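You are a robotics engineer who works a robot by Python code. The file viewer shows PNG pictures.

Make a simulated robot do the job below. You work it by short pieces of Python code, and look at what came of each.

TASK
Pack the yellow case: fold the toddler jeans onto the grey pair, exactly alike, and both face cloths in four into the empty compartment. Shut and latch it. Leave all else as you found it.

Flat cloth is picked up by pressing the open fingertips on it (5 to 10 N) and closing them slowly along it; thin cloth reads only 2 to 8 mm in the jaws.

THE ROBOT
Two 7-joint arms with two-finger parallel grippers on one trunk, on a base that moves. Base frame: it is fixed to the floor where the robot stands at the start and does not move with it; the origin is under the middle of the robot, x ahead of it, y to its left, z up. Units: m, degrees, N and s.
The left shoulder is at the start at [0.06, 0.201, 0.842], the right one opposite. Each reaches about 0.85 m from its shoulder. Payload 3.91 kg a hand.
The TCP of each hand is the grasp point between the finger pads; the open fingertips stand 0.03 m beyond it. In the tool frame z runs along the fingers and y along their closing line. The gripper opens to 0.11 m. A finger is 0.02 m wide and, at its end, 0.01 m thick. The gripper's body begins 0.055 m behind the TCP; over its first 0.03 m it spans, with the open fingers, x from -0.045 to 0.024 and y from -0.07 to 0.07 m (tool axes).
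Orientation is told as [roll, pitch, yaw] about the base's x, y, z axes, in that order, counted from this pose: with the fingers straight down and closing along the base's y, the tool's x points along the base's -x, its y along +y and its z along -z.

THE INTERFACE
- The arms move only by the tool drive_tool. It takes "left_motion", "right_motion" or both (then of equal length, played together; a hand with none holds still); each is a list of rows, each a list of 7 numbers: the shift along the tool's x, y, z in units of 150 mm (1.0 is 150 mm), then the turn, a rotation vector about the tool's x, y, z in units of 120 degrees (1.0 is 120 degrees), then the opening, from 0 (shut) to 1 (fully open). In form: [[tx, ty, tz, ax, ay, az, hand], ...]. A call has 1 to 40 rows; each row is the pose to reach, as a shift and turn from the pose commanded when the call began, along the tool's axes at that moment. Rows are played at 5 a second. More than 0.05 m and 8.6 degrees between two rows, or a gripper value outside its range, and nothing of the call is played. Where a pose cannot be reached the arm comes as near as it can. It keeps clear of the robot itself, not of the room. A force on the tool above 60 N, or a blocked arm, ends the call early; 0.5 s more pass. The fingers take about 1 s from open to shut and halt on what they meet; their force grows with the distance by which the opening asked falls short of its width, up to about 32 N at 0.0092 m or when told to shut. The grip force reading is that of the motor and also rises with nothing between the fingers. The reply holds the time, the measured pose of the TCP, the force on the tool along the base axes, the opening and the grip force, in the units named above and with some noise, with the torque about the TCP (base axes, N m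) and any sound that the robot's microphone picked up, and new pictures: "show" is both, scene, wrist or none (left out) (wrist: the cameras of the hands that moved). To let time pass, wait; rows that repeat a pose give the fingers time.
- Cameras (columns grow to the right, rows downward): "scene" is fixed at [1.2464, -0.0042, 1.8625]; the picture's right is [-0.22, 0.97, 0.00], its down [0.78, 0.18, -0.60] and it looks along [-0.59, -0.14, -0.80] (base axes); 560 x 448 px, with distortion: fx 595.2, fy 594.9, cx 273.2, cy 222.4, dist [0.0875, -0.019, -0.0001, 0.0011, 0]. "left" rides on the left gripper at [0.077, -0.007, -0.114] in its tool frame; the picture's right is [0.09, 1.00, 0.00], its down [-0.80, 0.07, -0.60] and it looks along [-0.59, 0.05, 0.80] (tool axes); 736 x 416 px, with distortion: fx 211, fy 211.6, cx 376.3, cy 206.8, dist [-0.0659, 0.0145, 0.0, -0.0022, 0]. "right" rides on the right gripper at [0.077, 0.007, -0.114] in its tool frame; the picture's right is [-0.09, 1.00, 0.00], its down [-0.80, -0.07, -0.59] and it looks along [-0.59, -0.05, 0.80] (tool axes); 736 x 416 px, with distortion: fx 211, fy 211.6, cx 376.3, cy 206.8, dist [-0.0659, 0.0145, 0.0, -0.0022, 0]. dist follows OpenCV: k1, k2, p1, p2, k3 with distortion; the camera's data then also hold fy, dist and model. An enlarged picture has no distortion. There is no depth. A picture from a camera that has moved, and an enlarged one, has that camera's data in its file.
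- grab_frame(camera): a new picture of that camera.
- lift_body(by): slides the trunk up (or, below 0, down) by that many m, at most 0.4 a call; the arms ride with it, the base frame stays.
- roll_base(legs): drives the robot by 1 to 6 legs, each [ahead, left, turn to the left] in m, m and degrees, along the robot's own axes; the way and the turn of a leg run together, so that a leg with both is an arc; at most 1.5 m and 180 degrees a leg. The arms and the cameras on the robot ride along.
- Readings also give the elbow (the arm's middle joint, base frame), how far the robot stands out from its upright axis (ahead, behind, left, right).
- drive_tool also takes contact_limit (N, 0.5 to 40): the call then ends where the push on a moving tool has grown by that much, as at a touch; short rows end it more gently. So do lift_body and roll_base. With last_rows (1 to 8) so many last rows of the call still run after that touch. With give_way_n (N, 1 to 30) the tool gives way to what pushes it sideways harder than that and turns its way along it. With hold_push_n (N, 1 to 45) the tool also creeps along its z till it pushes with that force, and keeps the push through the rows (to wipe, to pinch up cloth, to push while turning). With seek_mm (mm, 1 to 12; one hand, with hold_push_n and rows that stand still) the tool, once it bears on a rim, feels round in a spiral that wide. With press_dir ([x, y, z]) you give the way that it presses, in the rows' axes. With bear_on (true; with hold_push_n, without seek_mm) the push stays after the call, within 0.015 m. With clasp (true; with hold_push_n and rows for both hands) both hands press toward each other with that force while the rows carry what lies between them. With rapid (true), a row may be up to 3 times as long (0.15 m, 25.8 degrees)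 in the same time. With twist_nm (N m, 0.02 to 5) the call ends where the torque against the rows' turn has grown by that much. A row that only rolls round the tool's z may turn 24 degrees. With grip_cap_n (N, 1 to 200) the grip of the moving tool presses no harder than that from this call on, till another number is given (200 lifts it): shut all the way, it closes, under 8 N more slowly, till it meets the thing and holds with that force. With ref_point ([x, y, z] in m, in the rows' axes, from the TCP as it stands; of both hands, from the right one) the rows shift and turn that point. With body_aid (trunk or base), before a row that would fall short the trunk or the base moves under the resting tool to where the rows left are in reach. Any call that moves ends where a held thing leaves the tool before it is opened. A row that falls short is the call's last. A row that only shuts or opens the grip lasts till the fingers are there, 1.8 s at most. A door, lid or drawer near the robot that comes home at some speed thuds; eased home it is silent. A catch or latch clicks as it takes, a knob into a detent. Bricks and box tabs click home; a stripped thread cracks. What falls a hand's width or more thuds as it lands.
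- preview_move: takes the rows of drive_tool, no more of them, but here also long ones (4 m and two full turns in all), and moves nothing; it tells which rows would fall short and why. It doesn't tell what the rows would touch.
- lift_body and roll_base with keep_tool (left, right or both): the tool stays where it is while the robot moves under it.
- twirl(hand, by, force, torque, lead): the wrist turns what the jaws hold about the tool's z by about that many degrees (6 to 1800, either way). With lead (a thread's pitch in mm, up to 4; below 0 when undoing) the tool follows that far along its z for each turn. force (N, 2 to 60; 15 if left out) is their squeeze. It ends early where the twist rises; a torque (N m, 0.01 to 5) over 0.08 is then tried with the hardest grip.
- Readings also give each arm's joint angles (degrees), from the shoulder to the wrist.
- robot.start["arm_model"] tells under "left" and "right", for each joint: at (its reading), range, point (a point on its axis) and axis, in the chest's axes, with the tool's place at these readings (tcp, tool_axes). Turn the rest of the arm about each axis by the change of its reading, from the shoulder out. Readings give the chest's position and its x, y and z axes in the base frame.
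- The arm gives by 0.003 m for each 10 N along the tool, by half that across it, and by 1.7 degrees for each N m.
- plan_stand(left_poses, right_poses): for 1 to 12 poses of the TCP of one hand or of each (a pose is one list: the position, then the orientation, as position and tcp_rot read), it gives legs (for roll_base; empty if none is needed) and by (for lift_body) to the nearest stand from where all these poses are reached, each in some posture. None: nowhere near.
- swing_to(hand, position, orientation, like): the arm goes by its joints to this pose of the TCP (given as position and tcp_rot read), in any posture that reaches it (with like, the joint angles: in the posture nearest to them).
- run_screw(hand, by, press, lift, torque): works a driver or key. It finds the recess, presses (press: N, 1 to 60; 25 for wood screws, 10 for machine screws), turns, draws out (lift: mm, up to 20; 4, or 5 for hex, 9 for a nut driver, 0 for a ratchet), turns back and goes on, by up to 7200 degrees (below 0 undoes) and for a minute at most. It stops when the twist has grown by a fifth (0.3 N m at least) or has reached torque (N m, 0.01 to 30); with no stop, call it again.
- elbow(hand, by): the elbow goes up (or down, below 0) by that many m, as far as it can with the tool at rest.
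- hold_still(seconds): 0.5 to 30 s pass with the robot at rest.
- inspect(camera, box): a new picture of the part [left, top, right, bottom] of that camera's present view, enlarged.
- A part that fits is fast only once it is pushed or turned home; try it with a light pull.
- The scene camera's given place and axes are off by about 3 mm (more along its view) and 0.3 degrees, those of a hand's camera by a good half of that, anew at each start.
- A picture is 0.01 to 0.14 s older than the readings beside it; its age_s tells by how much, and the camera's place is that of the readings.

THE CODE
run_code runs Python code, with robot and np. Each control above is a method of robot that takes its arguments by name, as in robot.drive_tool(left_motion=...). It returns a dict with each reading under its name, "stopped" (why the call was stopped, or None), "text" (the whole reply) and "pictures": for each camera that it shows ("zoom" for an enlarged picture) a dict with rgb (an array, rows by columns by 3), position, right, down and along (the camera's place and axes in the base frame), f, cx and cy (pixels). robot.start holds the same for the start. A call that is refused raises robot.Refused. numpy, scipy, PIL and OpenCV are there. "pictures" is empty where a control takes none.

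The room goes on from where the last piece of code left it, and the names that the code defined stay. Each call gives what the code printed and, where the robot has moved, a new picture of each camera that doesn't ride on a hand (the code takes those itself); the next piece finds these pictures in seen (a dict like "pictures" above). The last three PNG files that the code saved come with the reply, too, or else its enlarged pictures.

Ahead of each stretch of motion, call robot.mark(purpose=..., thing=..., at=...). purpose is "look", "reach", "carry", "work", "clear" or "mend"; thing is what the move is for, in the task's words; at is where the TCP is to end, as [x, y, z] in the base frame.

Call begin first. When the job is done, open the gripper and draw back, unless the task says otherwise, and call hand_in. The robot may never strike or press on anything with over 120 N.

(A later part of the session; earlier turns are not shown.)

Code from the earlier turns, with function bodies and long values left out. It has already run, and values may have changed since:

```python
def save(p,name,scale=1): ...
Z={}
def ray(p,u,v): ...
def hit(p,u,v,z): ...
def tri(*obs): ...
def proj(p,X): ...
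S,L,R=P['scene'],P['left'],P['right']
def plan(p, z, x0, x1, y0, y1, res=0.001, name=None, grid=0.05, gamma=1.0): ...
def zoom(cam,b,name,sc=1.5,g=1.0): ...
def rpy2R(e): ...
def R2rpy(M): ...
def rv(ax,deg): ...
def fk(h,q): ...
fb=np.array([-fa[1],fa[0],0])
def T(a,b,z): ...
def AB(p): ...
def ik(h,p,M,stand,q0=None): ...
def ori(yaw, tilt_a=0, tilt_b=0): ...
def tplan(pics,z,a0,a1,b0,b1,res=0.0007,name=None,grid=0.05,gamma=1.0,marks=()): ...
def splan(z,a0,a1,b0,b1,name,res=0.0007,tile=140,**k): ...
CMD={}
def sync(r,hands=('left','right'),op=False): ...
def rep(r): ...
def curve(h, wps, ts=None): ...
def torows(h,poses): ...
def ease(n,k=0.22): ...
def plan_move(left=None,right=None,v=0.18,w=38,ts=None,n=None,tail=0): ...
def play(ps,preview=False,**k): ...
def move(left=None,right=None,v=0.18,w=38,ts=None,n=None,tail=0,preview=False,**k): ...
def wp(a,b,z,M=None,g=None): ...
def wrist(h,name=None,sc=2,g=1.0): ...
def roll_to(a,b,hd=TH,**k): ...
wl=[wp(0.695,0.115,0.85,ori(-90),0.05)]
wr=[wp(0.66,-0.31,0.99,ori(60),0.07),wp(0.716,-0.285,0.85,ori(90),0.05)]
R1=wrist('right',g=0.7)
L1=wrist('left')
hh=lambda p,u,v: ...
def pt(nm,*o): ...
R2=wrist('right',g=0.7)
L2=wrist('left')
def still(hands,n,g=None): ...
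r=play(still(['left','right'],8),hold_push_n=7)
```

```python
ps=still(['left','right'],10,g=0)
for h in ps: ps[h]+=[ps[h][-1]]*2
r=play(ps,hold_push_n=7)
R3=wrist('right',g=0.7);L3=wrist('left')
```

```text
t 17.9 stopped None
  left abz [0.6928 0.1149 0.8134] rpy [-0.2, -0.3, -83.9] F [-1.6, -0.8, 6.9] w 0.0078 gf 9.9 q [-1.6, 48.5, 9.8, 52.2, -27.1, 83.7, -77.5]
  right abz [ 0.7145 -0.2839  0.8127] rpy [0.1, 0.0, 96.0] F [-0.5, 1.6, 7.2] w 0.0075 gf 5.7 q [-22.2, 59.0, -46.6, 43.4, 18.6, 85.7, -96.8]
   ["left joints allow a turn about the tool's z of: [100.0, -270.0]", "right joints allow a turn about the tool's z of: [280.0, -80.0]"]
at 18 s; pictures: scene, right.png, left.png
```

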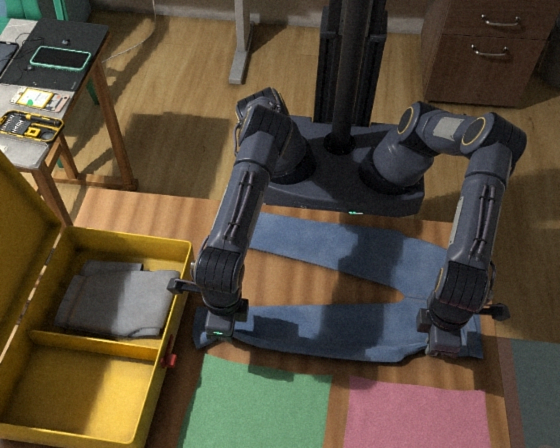

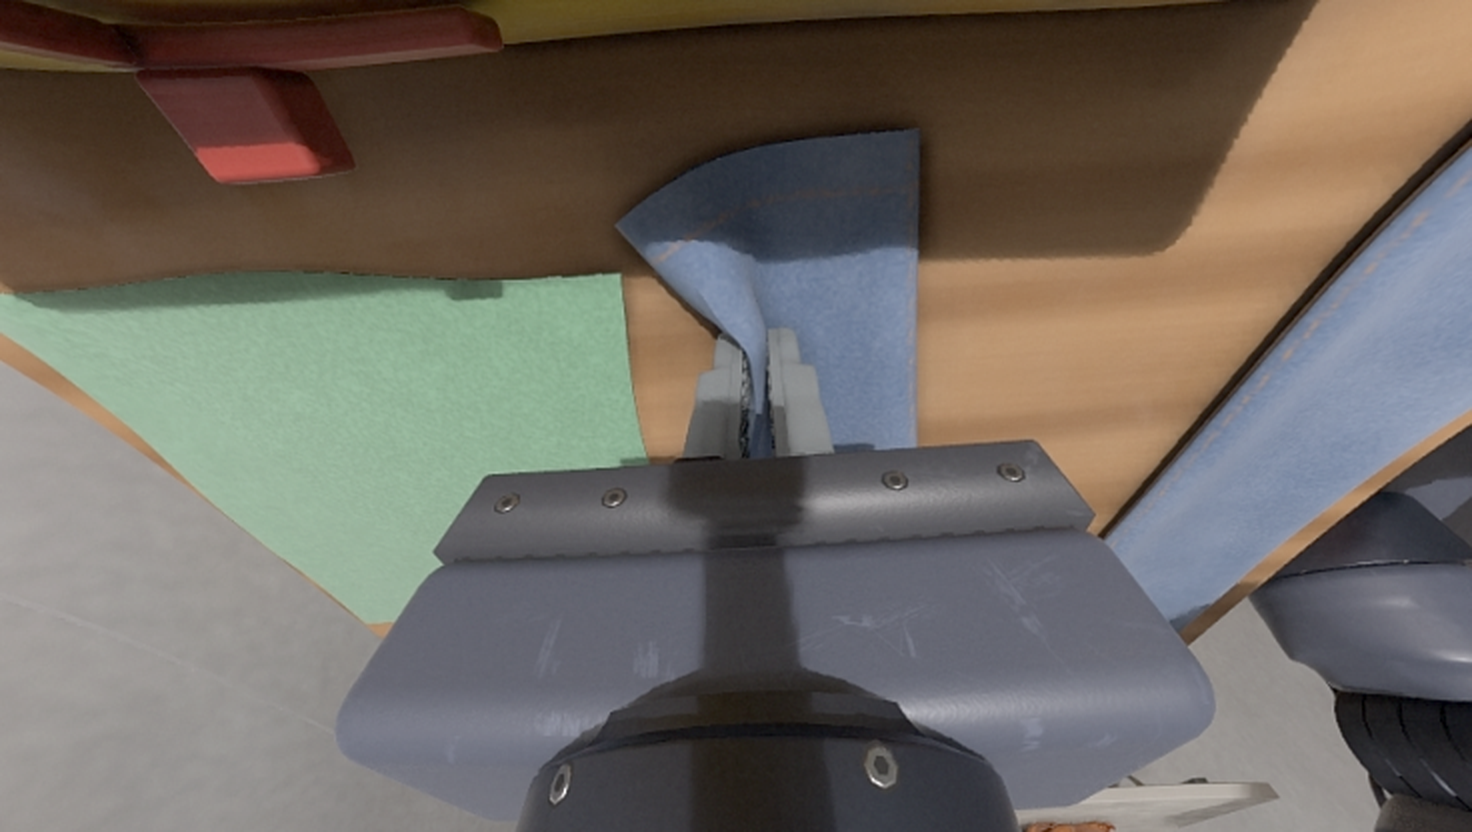

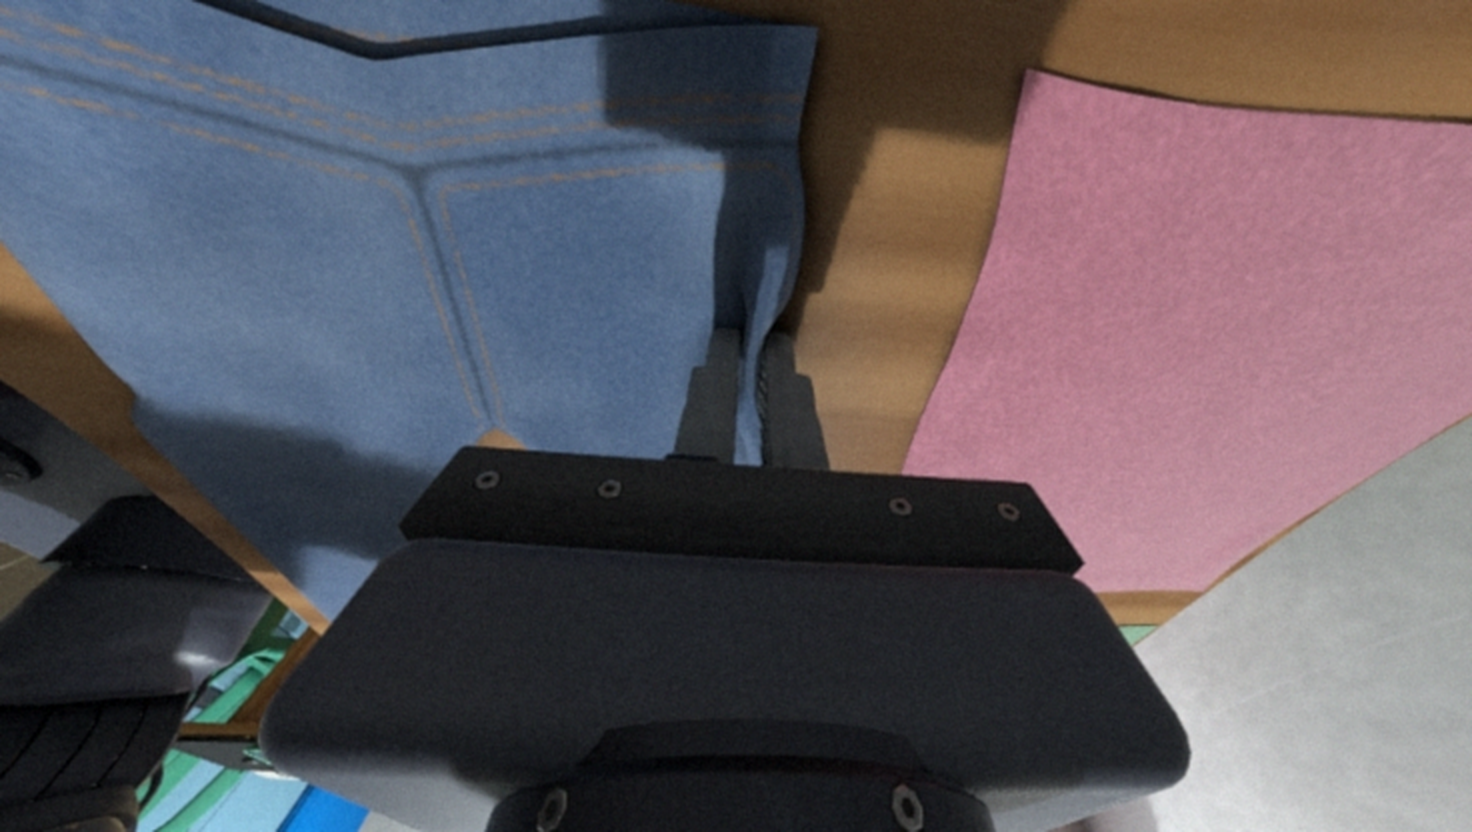

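```python
pics1=splan(0.783,0.35,0.85,-0.45,0.27,'plan.png',res=0.0006)
tplan([L3],0.783,0.37,0.8,-0.1,0.27,0.0006,'pl.png')
tplan([R3],0.783,0.37,0.8,-0.42,-0.05,0.0006,'pr.png',gamma=0.7)
```

```text
at 18 s; pictures: plan.png, pl.png, pr.png
```

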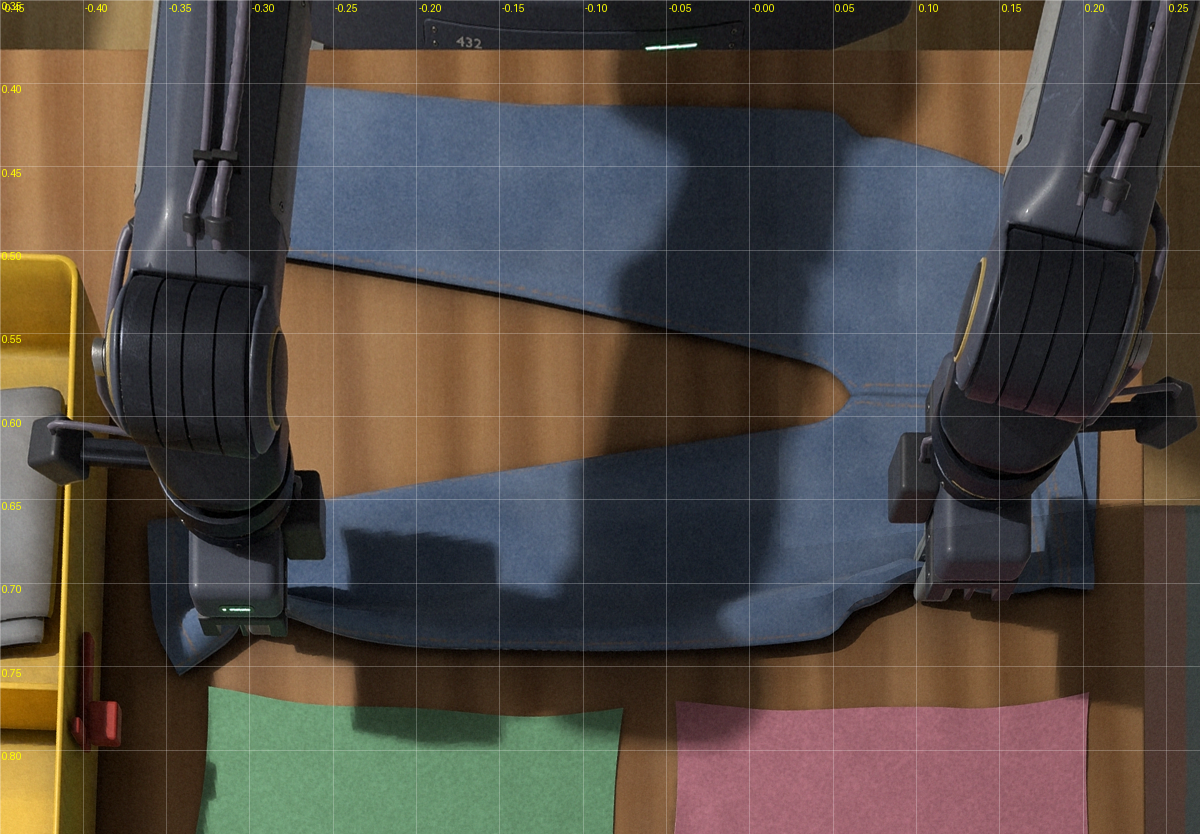

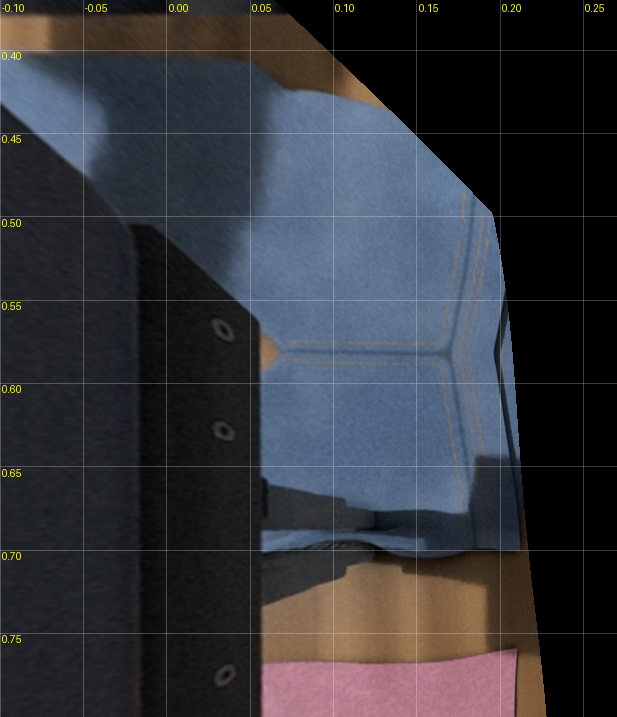

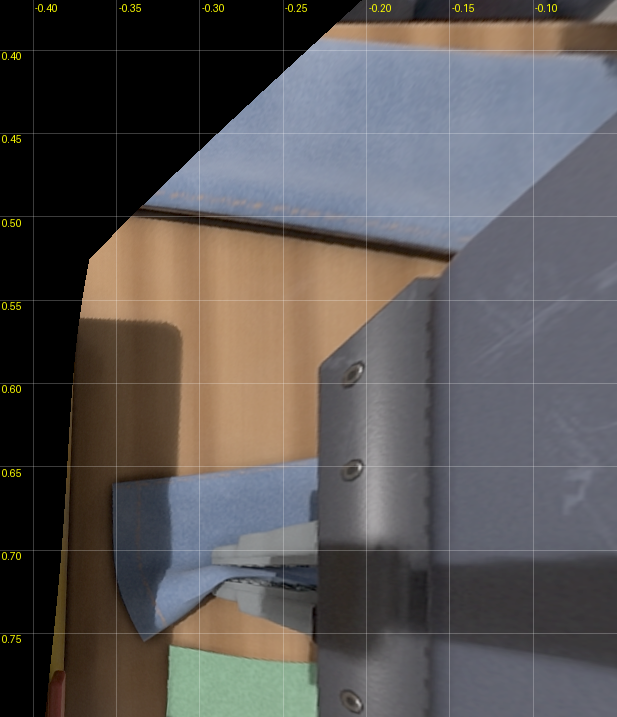

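```python
def tip(a,b,z,M,g=None): return (T(a,b,z)-0.03*M[:,2],M,None if g is None else g/0.11)
for h in CMD: CMD[h]=(CMD[h][0]-np.array([0,0,0.002]),CMD[h][1],0.0)
tl=[0,5,12,22,30]
wl=[tip(a,0.115,z,ori(-90,t)) for (a,z),t in zip([(0.677,0.83),(0.63,0.868),(0.584,0.878),(0.535,0.862),(0.503,0.83)],tl)]
wr=[tip(a,-0.284,z,ori(90,t)) for (a,z),t in zip([(0.692,0.832),(0.635,0.868),(0.57,0.875),(0.505,0.858),(0.465,0.83)],tl)]
robot.mark(purpose='work',thing='toddler jeans',at=wr[-1][0].tolist())
r=move(wl,wr,v=0.12,ts=[1,2.1,3.1,4.2,5.1])
R3=wrist('right',g=0.7);L3=wrist('left')
pics1=splan(0.787,0.35,0.85,-0.45,0.27,'plan.png',res=0.0006)
```

```text
t 22.2 stopped None
  left abz [0.4879 0.1157 0.8555] rpy [29.9, -0.1, -84.5] F [-0.1, -1.4, -0.1] w 0.0037 gf 31.9 q [-2.8, -2.4, 10.6, 122.4, -38.3, 39.5, -56.6]
  right abz [ 0.4496 -0.2846  0.8547] rpy [-30.0, 0.0, 95.8] F [1.1, 2.7, -1.8] w 0.0041 gf 31.5 q [-86.7, -17.0, -57.4, 128.4, -57.5, 55.5, -34.9]
   ["left joints allow a turn about the tool's z of: [110.0, -230.0]", "right joints allow a turn about the tool's z of: [210.0, -150.0]"]
at 22 s; pictures: scene, right.png, left.png, plan.png
```

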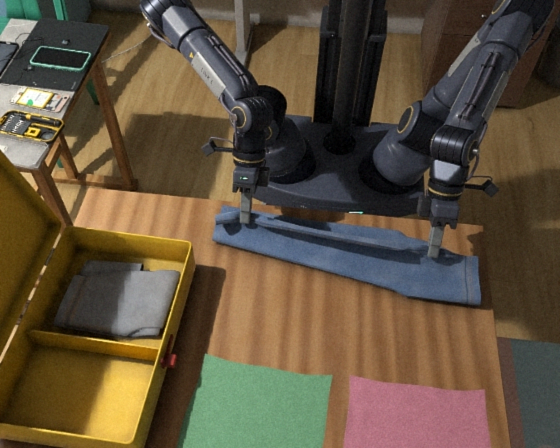

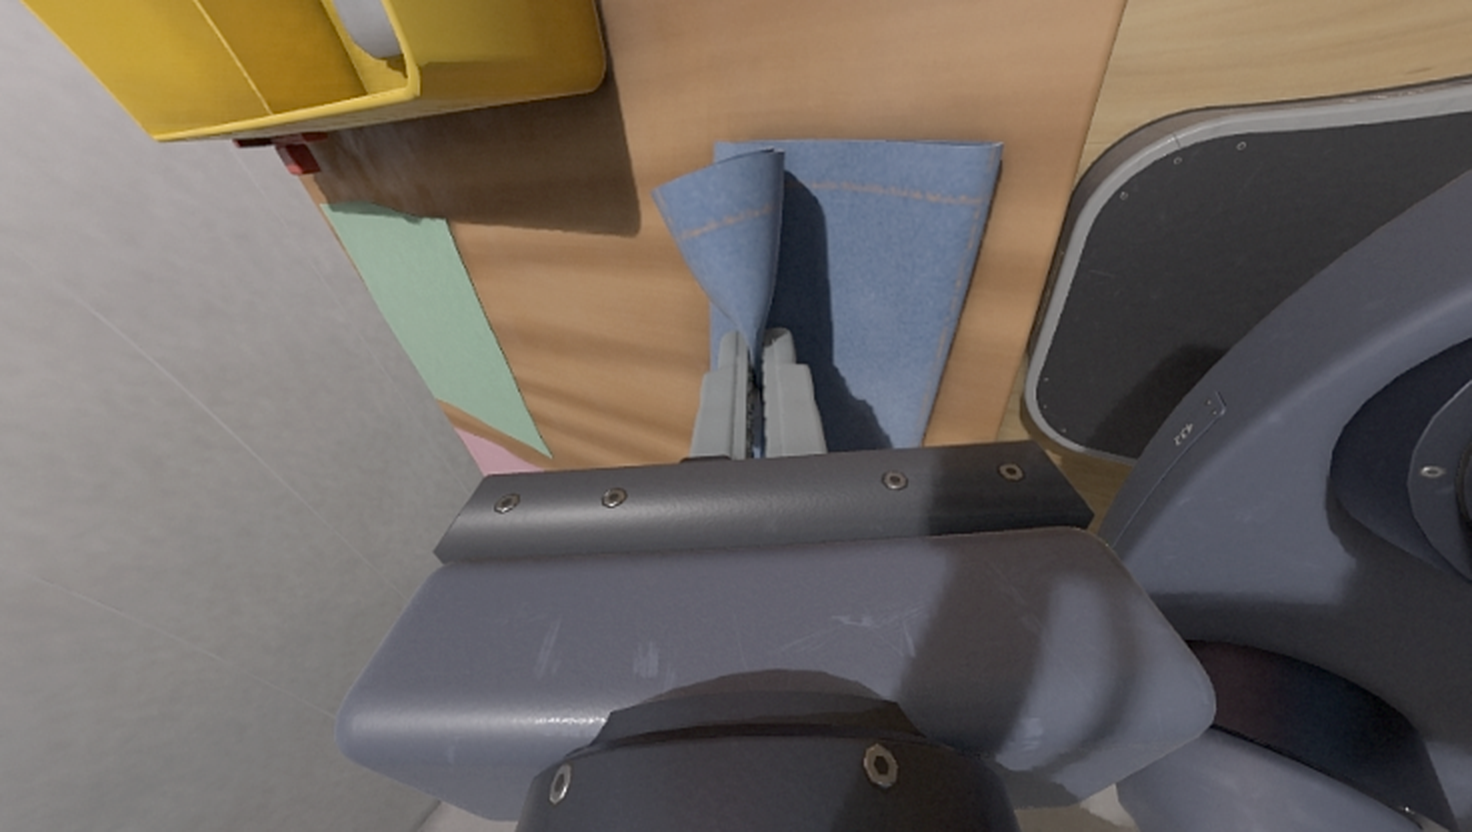

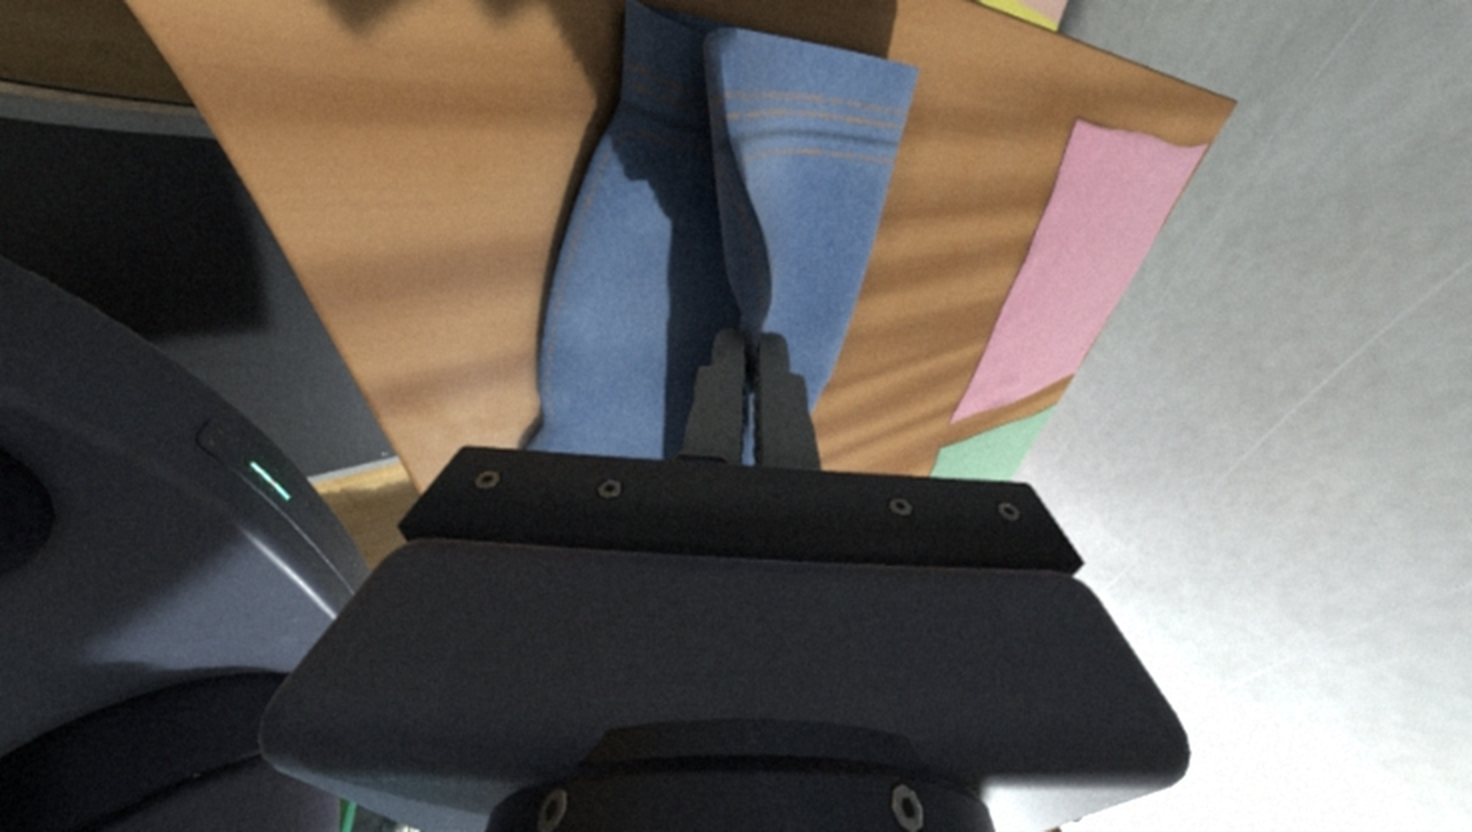

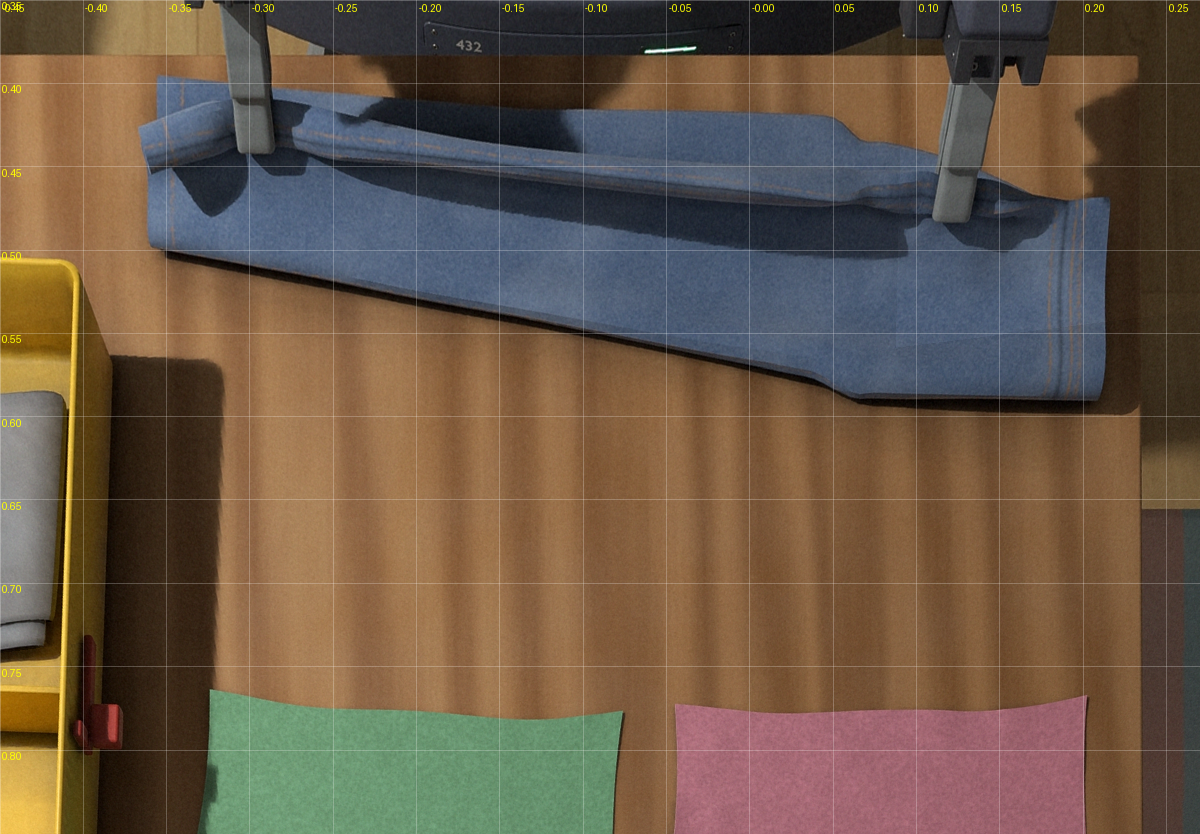

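```python
wl=[tip(0.49,0.115,0.812,ori(-90,43))];wr=[tip(0.447,-0.284,0.812,ori(90,43))]
pv=move(wl+[tip(0.45,0.115,0.85,ori(-90,35))],wr+[tip(0.407,-0.284,0.85,ori(90,35))],preview=True)
if 'every row' in pv['text']:
    r=move(wl,wr,v=0.08)
    robot.mark(purpose='clear',thing='toddler jeans',at=wr[-1][0].tolist())
    r=move([tip(0.492,0.115,0.816,ori(-90,43),0.05)],[tip(0.449,-0.284,0.816,ori(90,43),0.05)],n=5,tail=1)
    R3=wrist('right',g=0.7);L3=wrist('left')
    pics1=splan(0.787,0.35,0.7,-0.45,0.27,'plan.png',res=0.0006)
```

```text
preview 5 rows: every row is in reach
t 24.1 stopped None
  left abz [0.4702 0.1161 0.8319] rpy [42.9, 0.2, -84.3] F [-0.2, -1.7, -0.6] w 0.0037 gf 31.6 q [1.3, -6.8, 13.1, 137.0, -70.0, 22.9, -25.6]
  right abz [ 0.4262 -0.284   0.8323] rpy [-42.7, 0.3, 96.0] F [1.1, 3.0, -2.0] w 0.0041 gf 32.5 q [-79.5, -22.7, -47.5, 143.2, -79.9, 50.9, -13.4]
   ["left joints allow a turn about the tool's z of: [150.0, -200.0]", "right joints allow a turn about the tool's z of: [190.0, -160.0]"]
t 25.7 stopped None
  left abz [0.4716 0.1166 0.8362] rpy [43.0, 0.2, -84.4] F [-0.5, 0.1, -0.3] w 0.05 gf 0.1 q [1.0, -7.2, 12.9, 136.3, -67.8, 23.3, -28.1]
  right abz [ 0.4282 -0.2847  0.8364] rpy [-43.2, 0.1, 96.0] F [0.9, 1.1, -1.9] w 0.05 gf 0.1 q [-79.3, -23.2, -47.1, 142.7, -79.7, 51.2, -14.0]
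   ["left joints allow a turn about the tool's z of: [140.0, -330.0]", "right joints allow a turn about the tool's z of: [190.0, -160.0]"]
at 26 s; pictures: scene, right.png, left.png, plan.png
```

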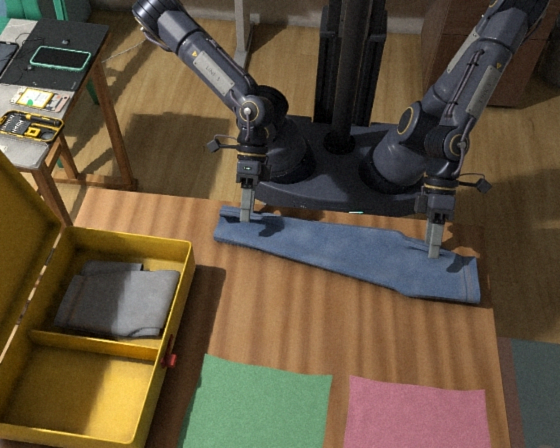

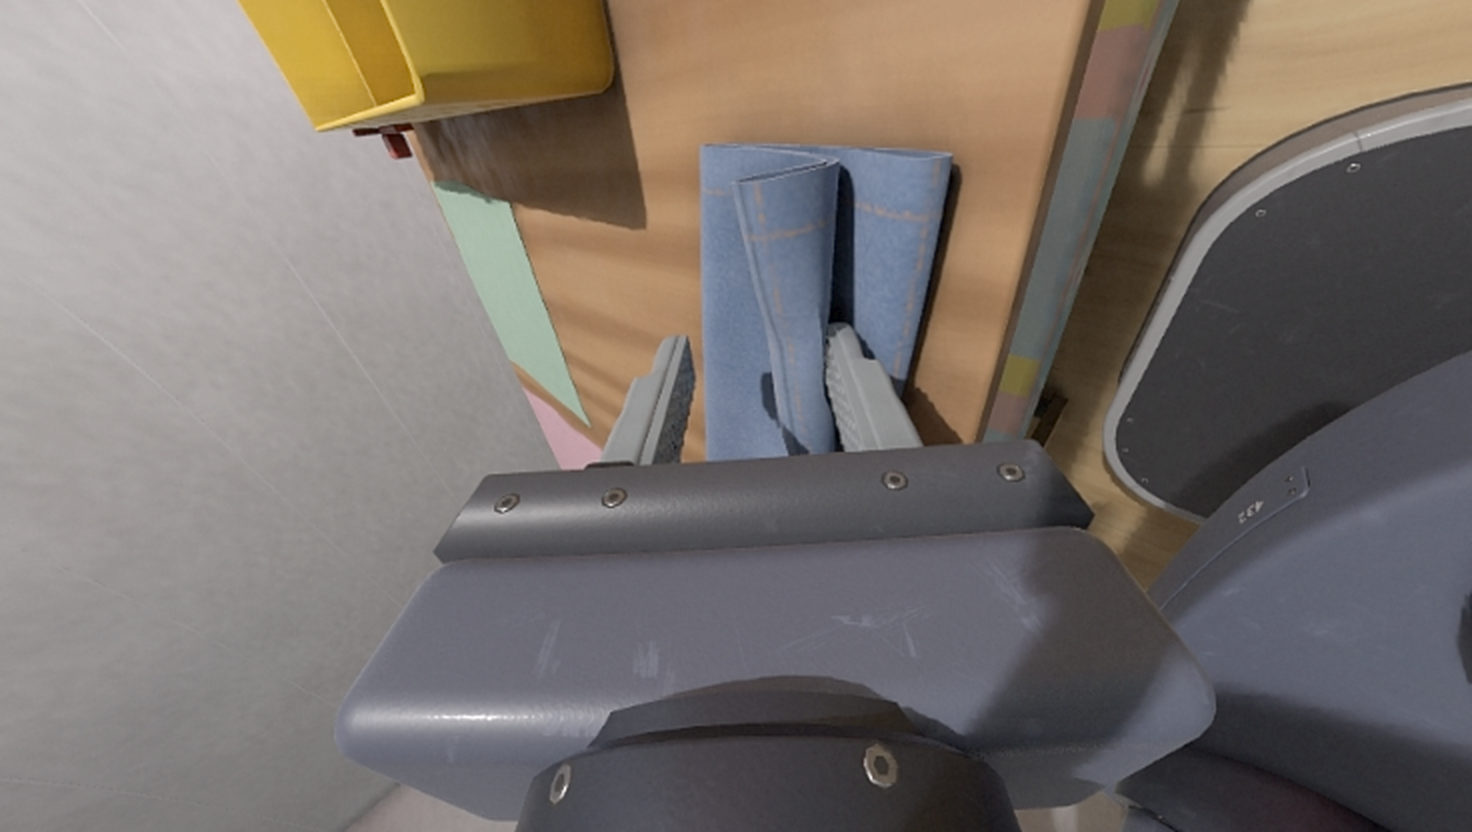

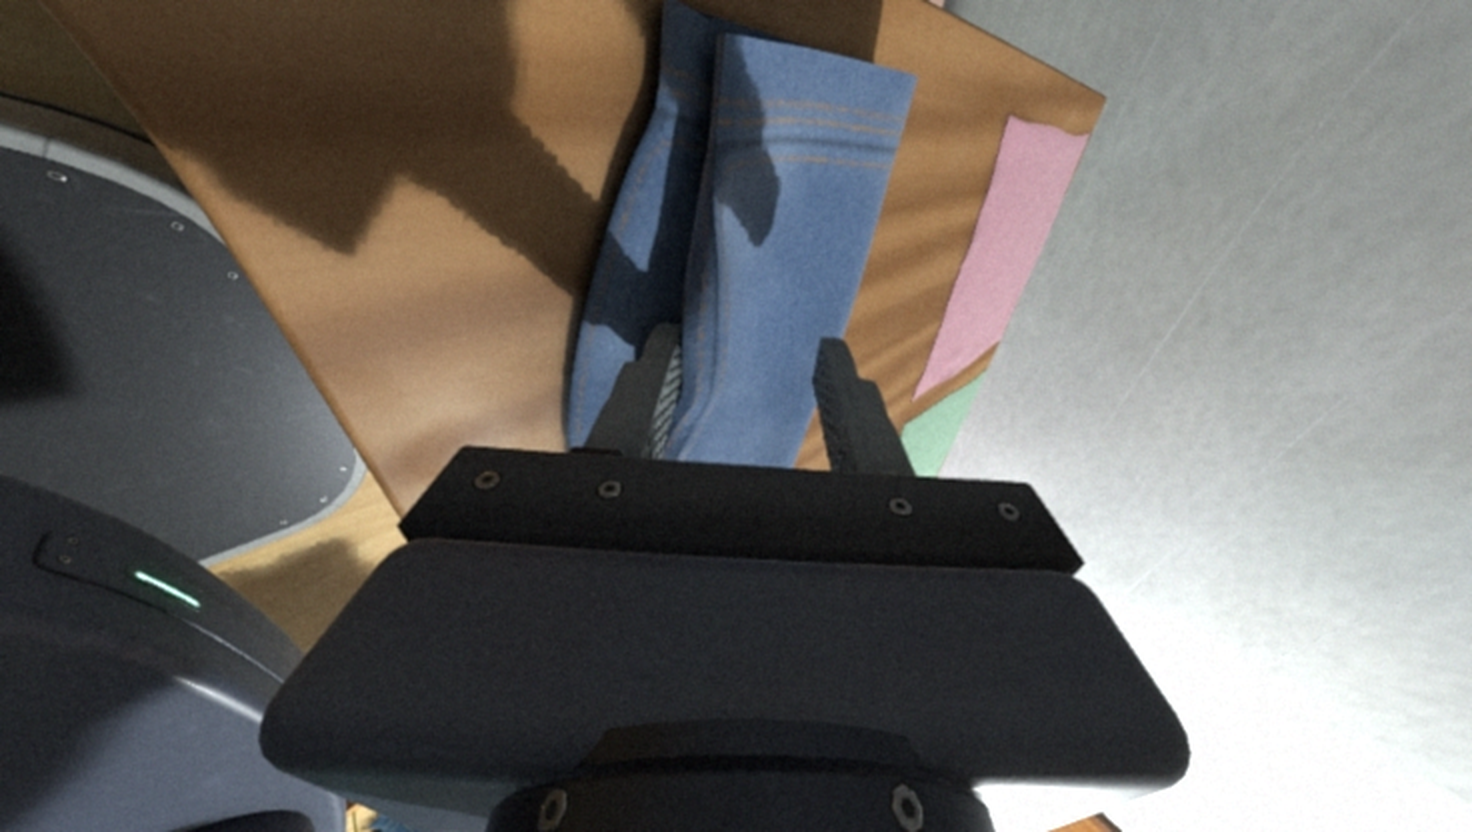

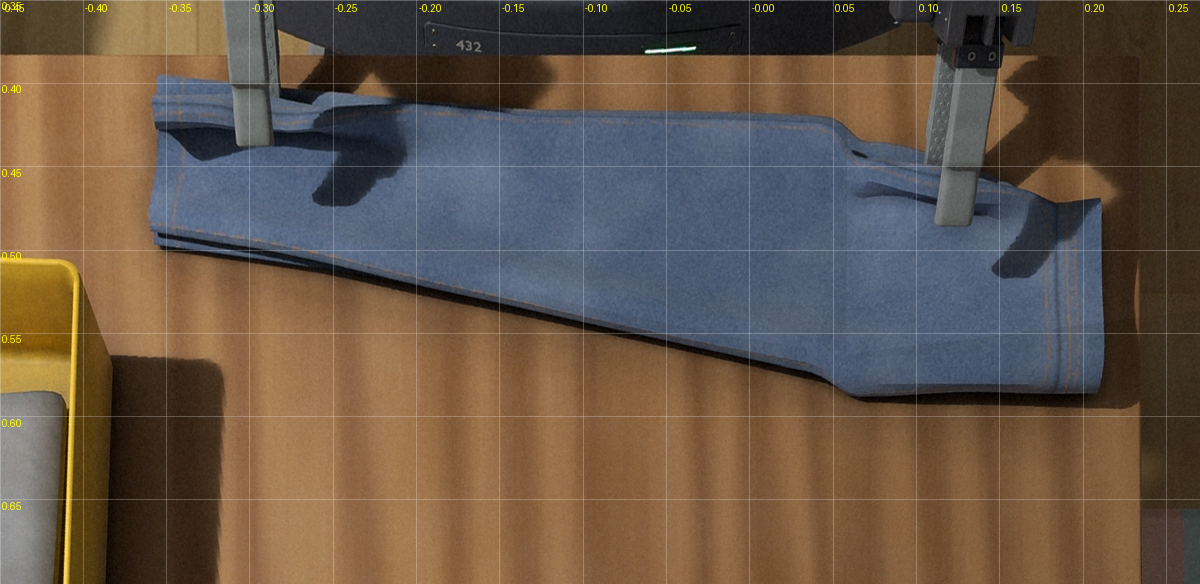

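```python
wl=[tip(0.462,0.115,0.832,ori(-90,33)),tip(0.455,0.125,0.885,ori(-80,12))]
wr=[tip(0.415,-0.284,0.832,ori(90,31)),tip(0.41,-0.295,0.885,ori(80,12))]
pv=move(wl,wr,preview=True)
if 'every row' in pv['text']:
    robot.mark(purpose='clear',thing='toddler jeans',at=wr[-1][0].tolist())
    r=move(wl,wr,v=0.1)
    R3=wrist('right',g=0.7);L3=wrist('left')
    pics1=splan(0.787,0.35,0.7,-0.45,0.27,'plan.png',res=0.0006)
```

```text
preview 6 rows: every row is in reach
t 27.6 stopped None
  left abz [0.4482 0.1267 0.913 ] rpy [12.1, -2.0, -74.7] F [-0.3, -0.2, -0.1] w 0.05 gf 0.1 q [-7.0, -4.0, 8.9, 108.1, -23.2, 70.4, -59.8]
  right abz [ 0.403  -0.2951  0.9129] rpy [-11.9, -2.2, 86.0] F [0.6, 0.7, -0.6] w 0.05 gf 0.0 q [-83.9, -18.4, -48.5, 114.6, -37.3, 82.1, -38.2]
   ["left joints allow a turn about the tool's z of: [110.0, -230.0]", "right joints allow a turn about the tool's z of: [220.0, -160.0]"]
at 28 s; pictures: scene, right.png, left.png, plan.png
```

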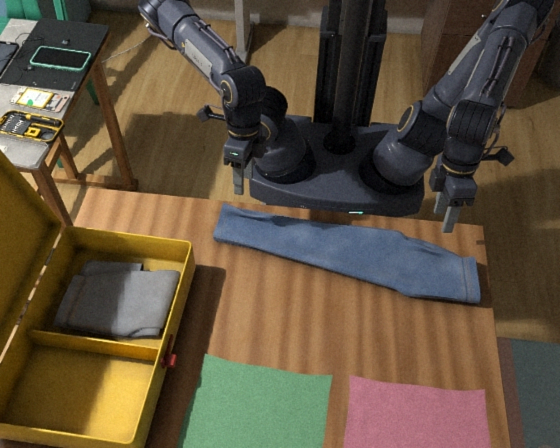

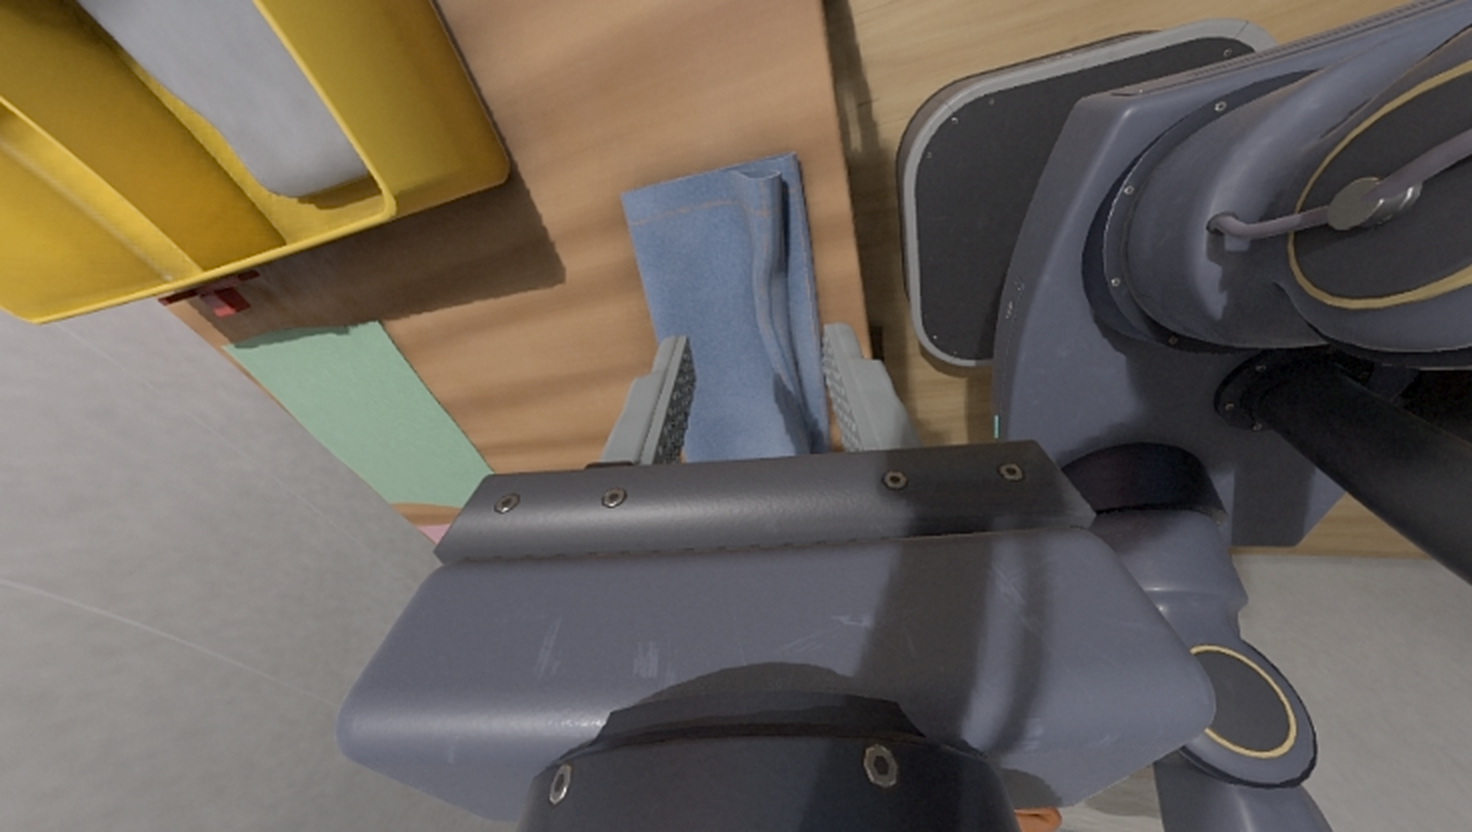

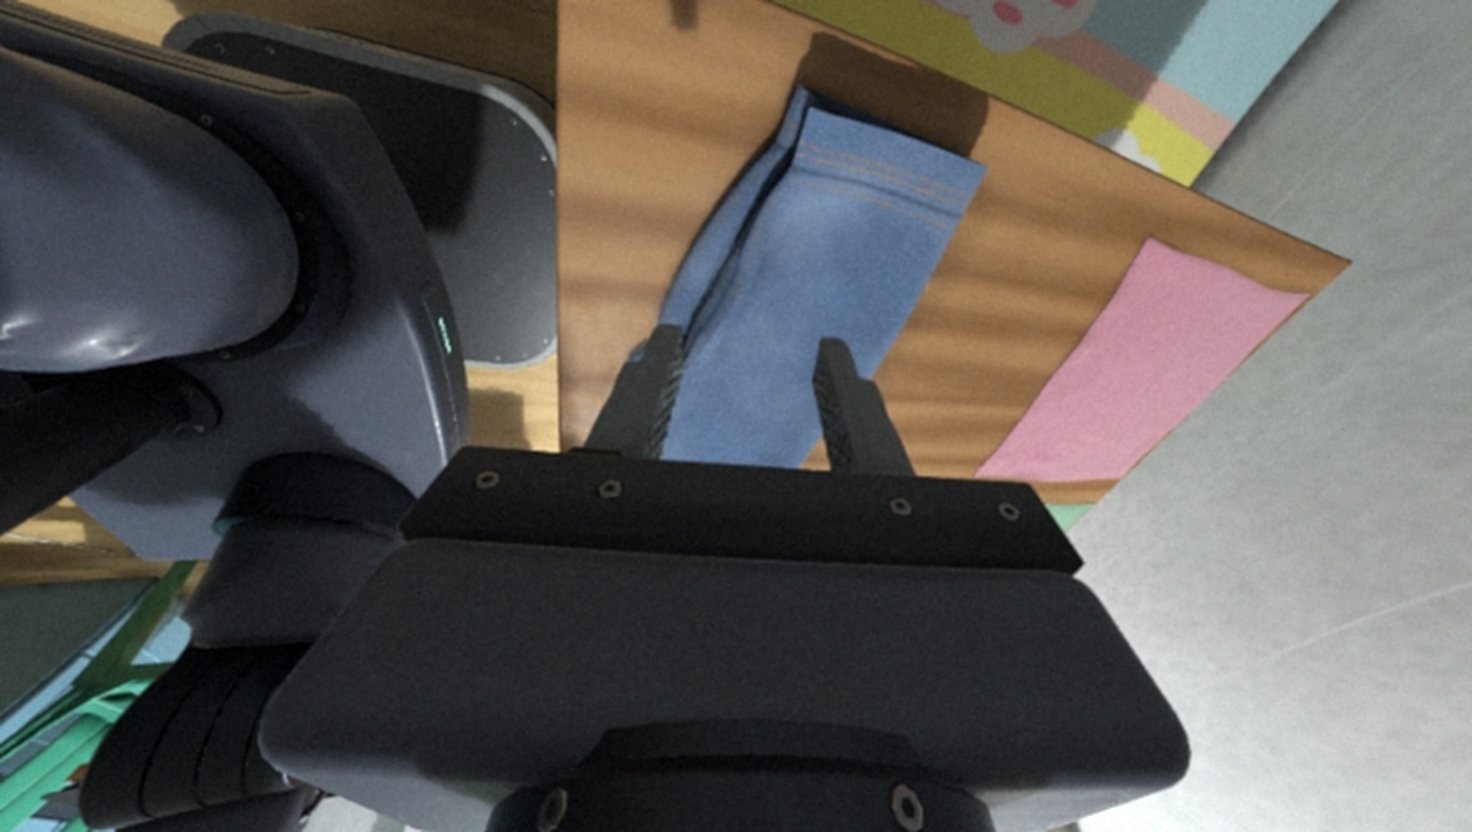

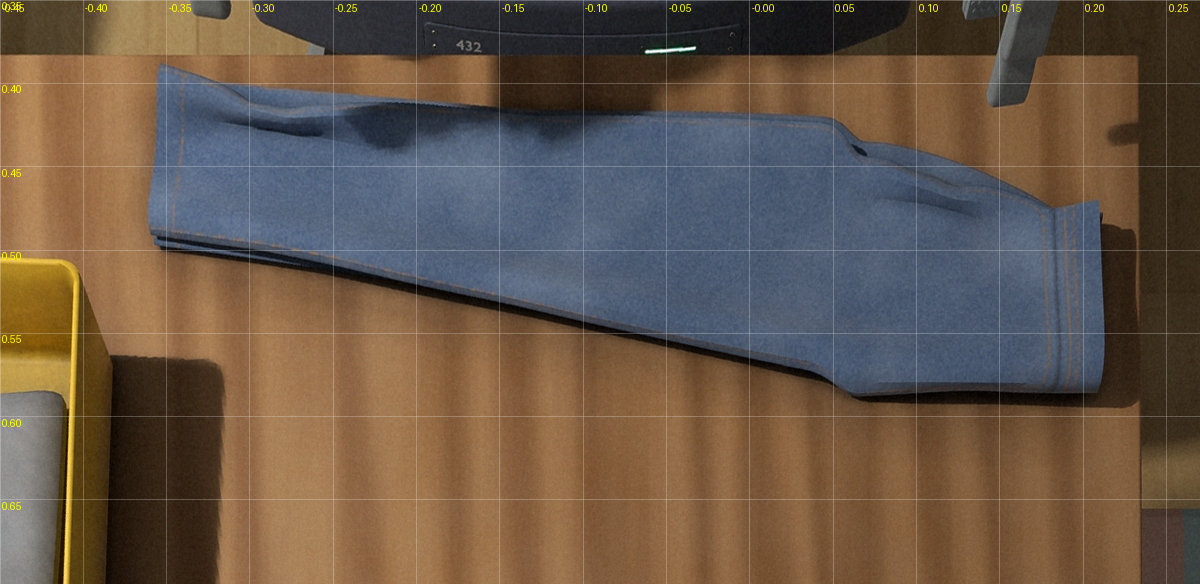

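```python
def corner(a,b,z,M,w,side):
    # pose whose pad tip corner on side (+1: tool +y finger) is at the point
    return (T(a,b,z)-0.03*M[:,2]-side*w/2*M[:,1],M,w/0.11)
print(ori(0,0,6)[:,1]@fb)
AH=0.447
pre=corner(AH,-0.316,0.805,ori(0,0,5.5),0.05,1)
wr=[wp(0.43,-0.33,0.885,ori(25,2,4),0.05),pre]
wl=[wp(0.49,0.17,0.93,ori(-45,5,0)),wp(0.53,0.22,0.93,ori(0,0,-5),0.055)]
arc=[tip(AH+0.002,-0.30,0.825,ori(0,0,10)),tip(AH+0.005,-0.265,0.86,ori(0,0,-5)),tip(AH+0.008,-0.22,0.87,ori(0,0,-22)),tip(AH+0.012,-0.17,0.85,ori(0,0,-42)),tip(AH+0.016,-0.14,0.815,ori(0,0,-55))]
move(wl+[wl[-1]]*5,wr+arc,preview=True,n=40,ts=[2,3.5,4,5,6,7,8])
robot.mark(purpose='reach',thing='toddler jeans',at=pre[0].tolist())
r=move(wl,wr,v=0.15,ts=[1.5,2.5])
R3=wrist('right',g=0.7);L3=wrist('left')
tplan([R3],0.785,0.36,0.6,-0.45,-0.1,0.0004,'pr.png',gamma=0.7,marks=[(AH,-0.316),(AH,-0.366)])
```

```text
0.9945218953682733
preview 40 rows: every row is in reach
t 32.6 stopped None
  left abz [0.5298 0.2211 0.929 ] rpy [-4.7, -0.4, 5.8] F [-0.3, -0.3, 0.1] w 0.0558 gf 0.2 q [1.1, 13.6, -2.0, 78.3, -14.9, 86.9, -2.6]
  right abz [ 0.4468 -0.3441  0.8308] rpy [5.6, -0.1, 5.7] F [0.2, 0.3, -0.1] w 0.05 gf 0.1 q [-62.8, 11.0, -70.6, 110.2, -4.4, 64.1, -5.2]
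   ["left joints allow a turn about the tool's z of: [170.0, -180.0]", "right joints allow a turn about the tool's z of: [240.0, -170.0]"]
at 33 s; pictures: scene, right.png, left.png, pr.png
```

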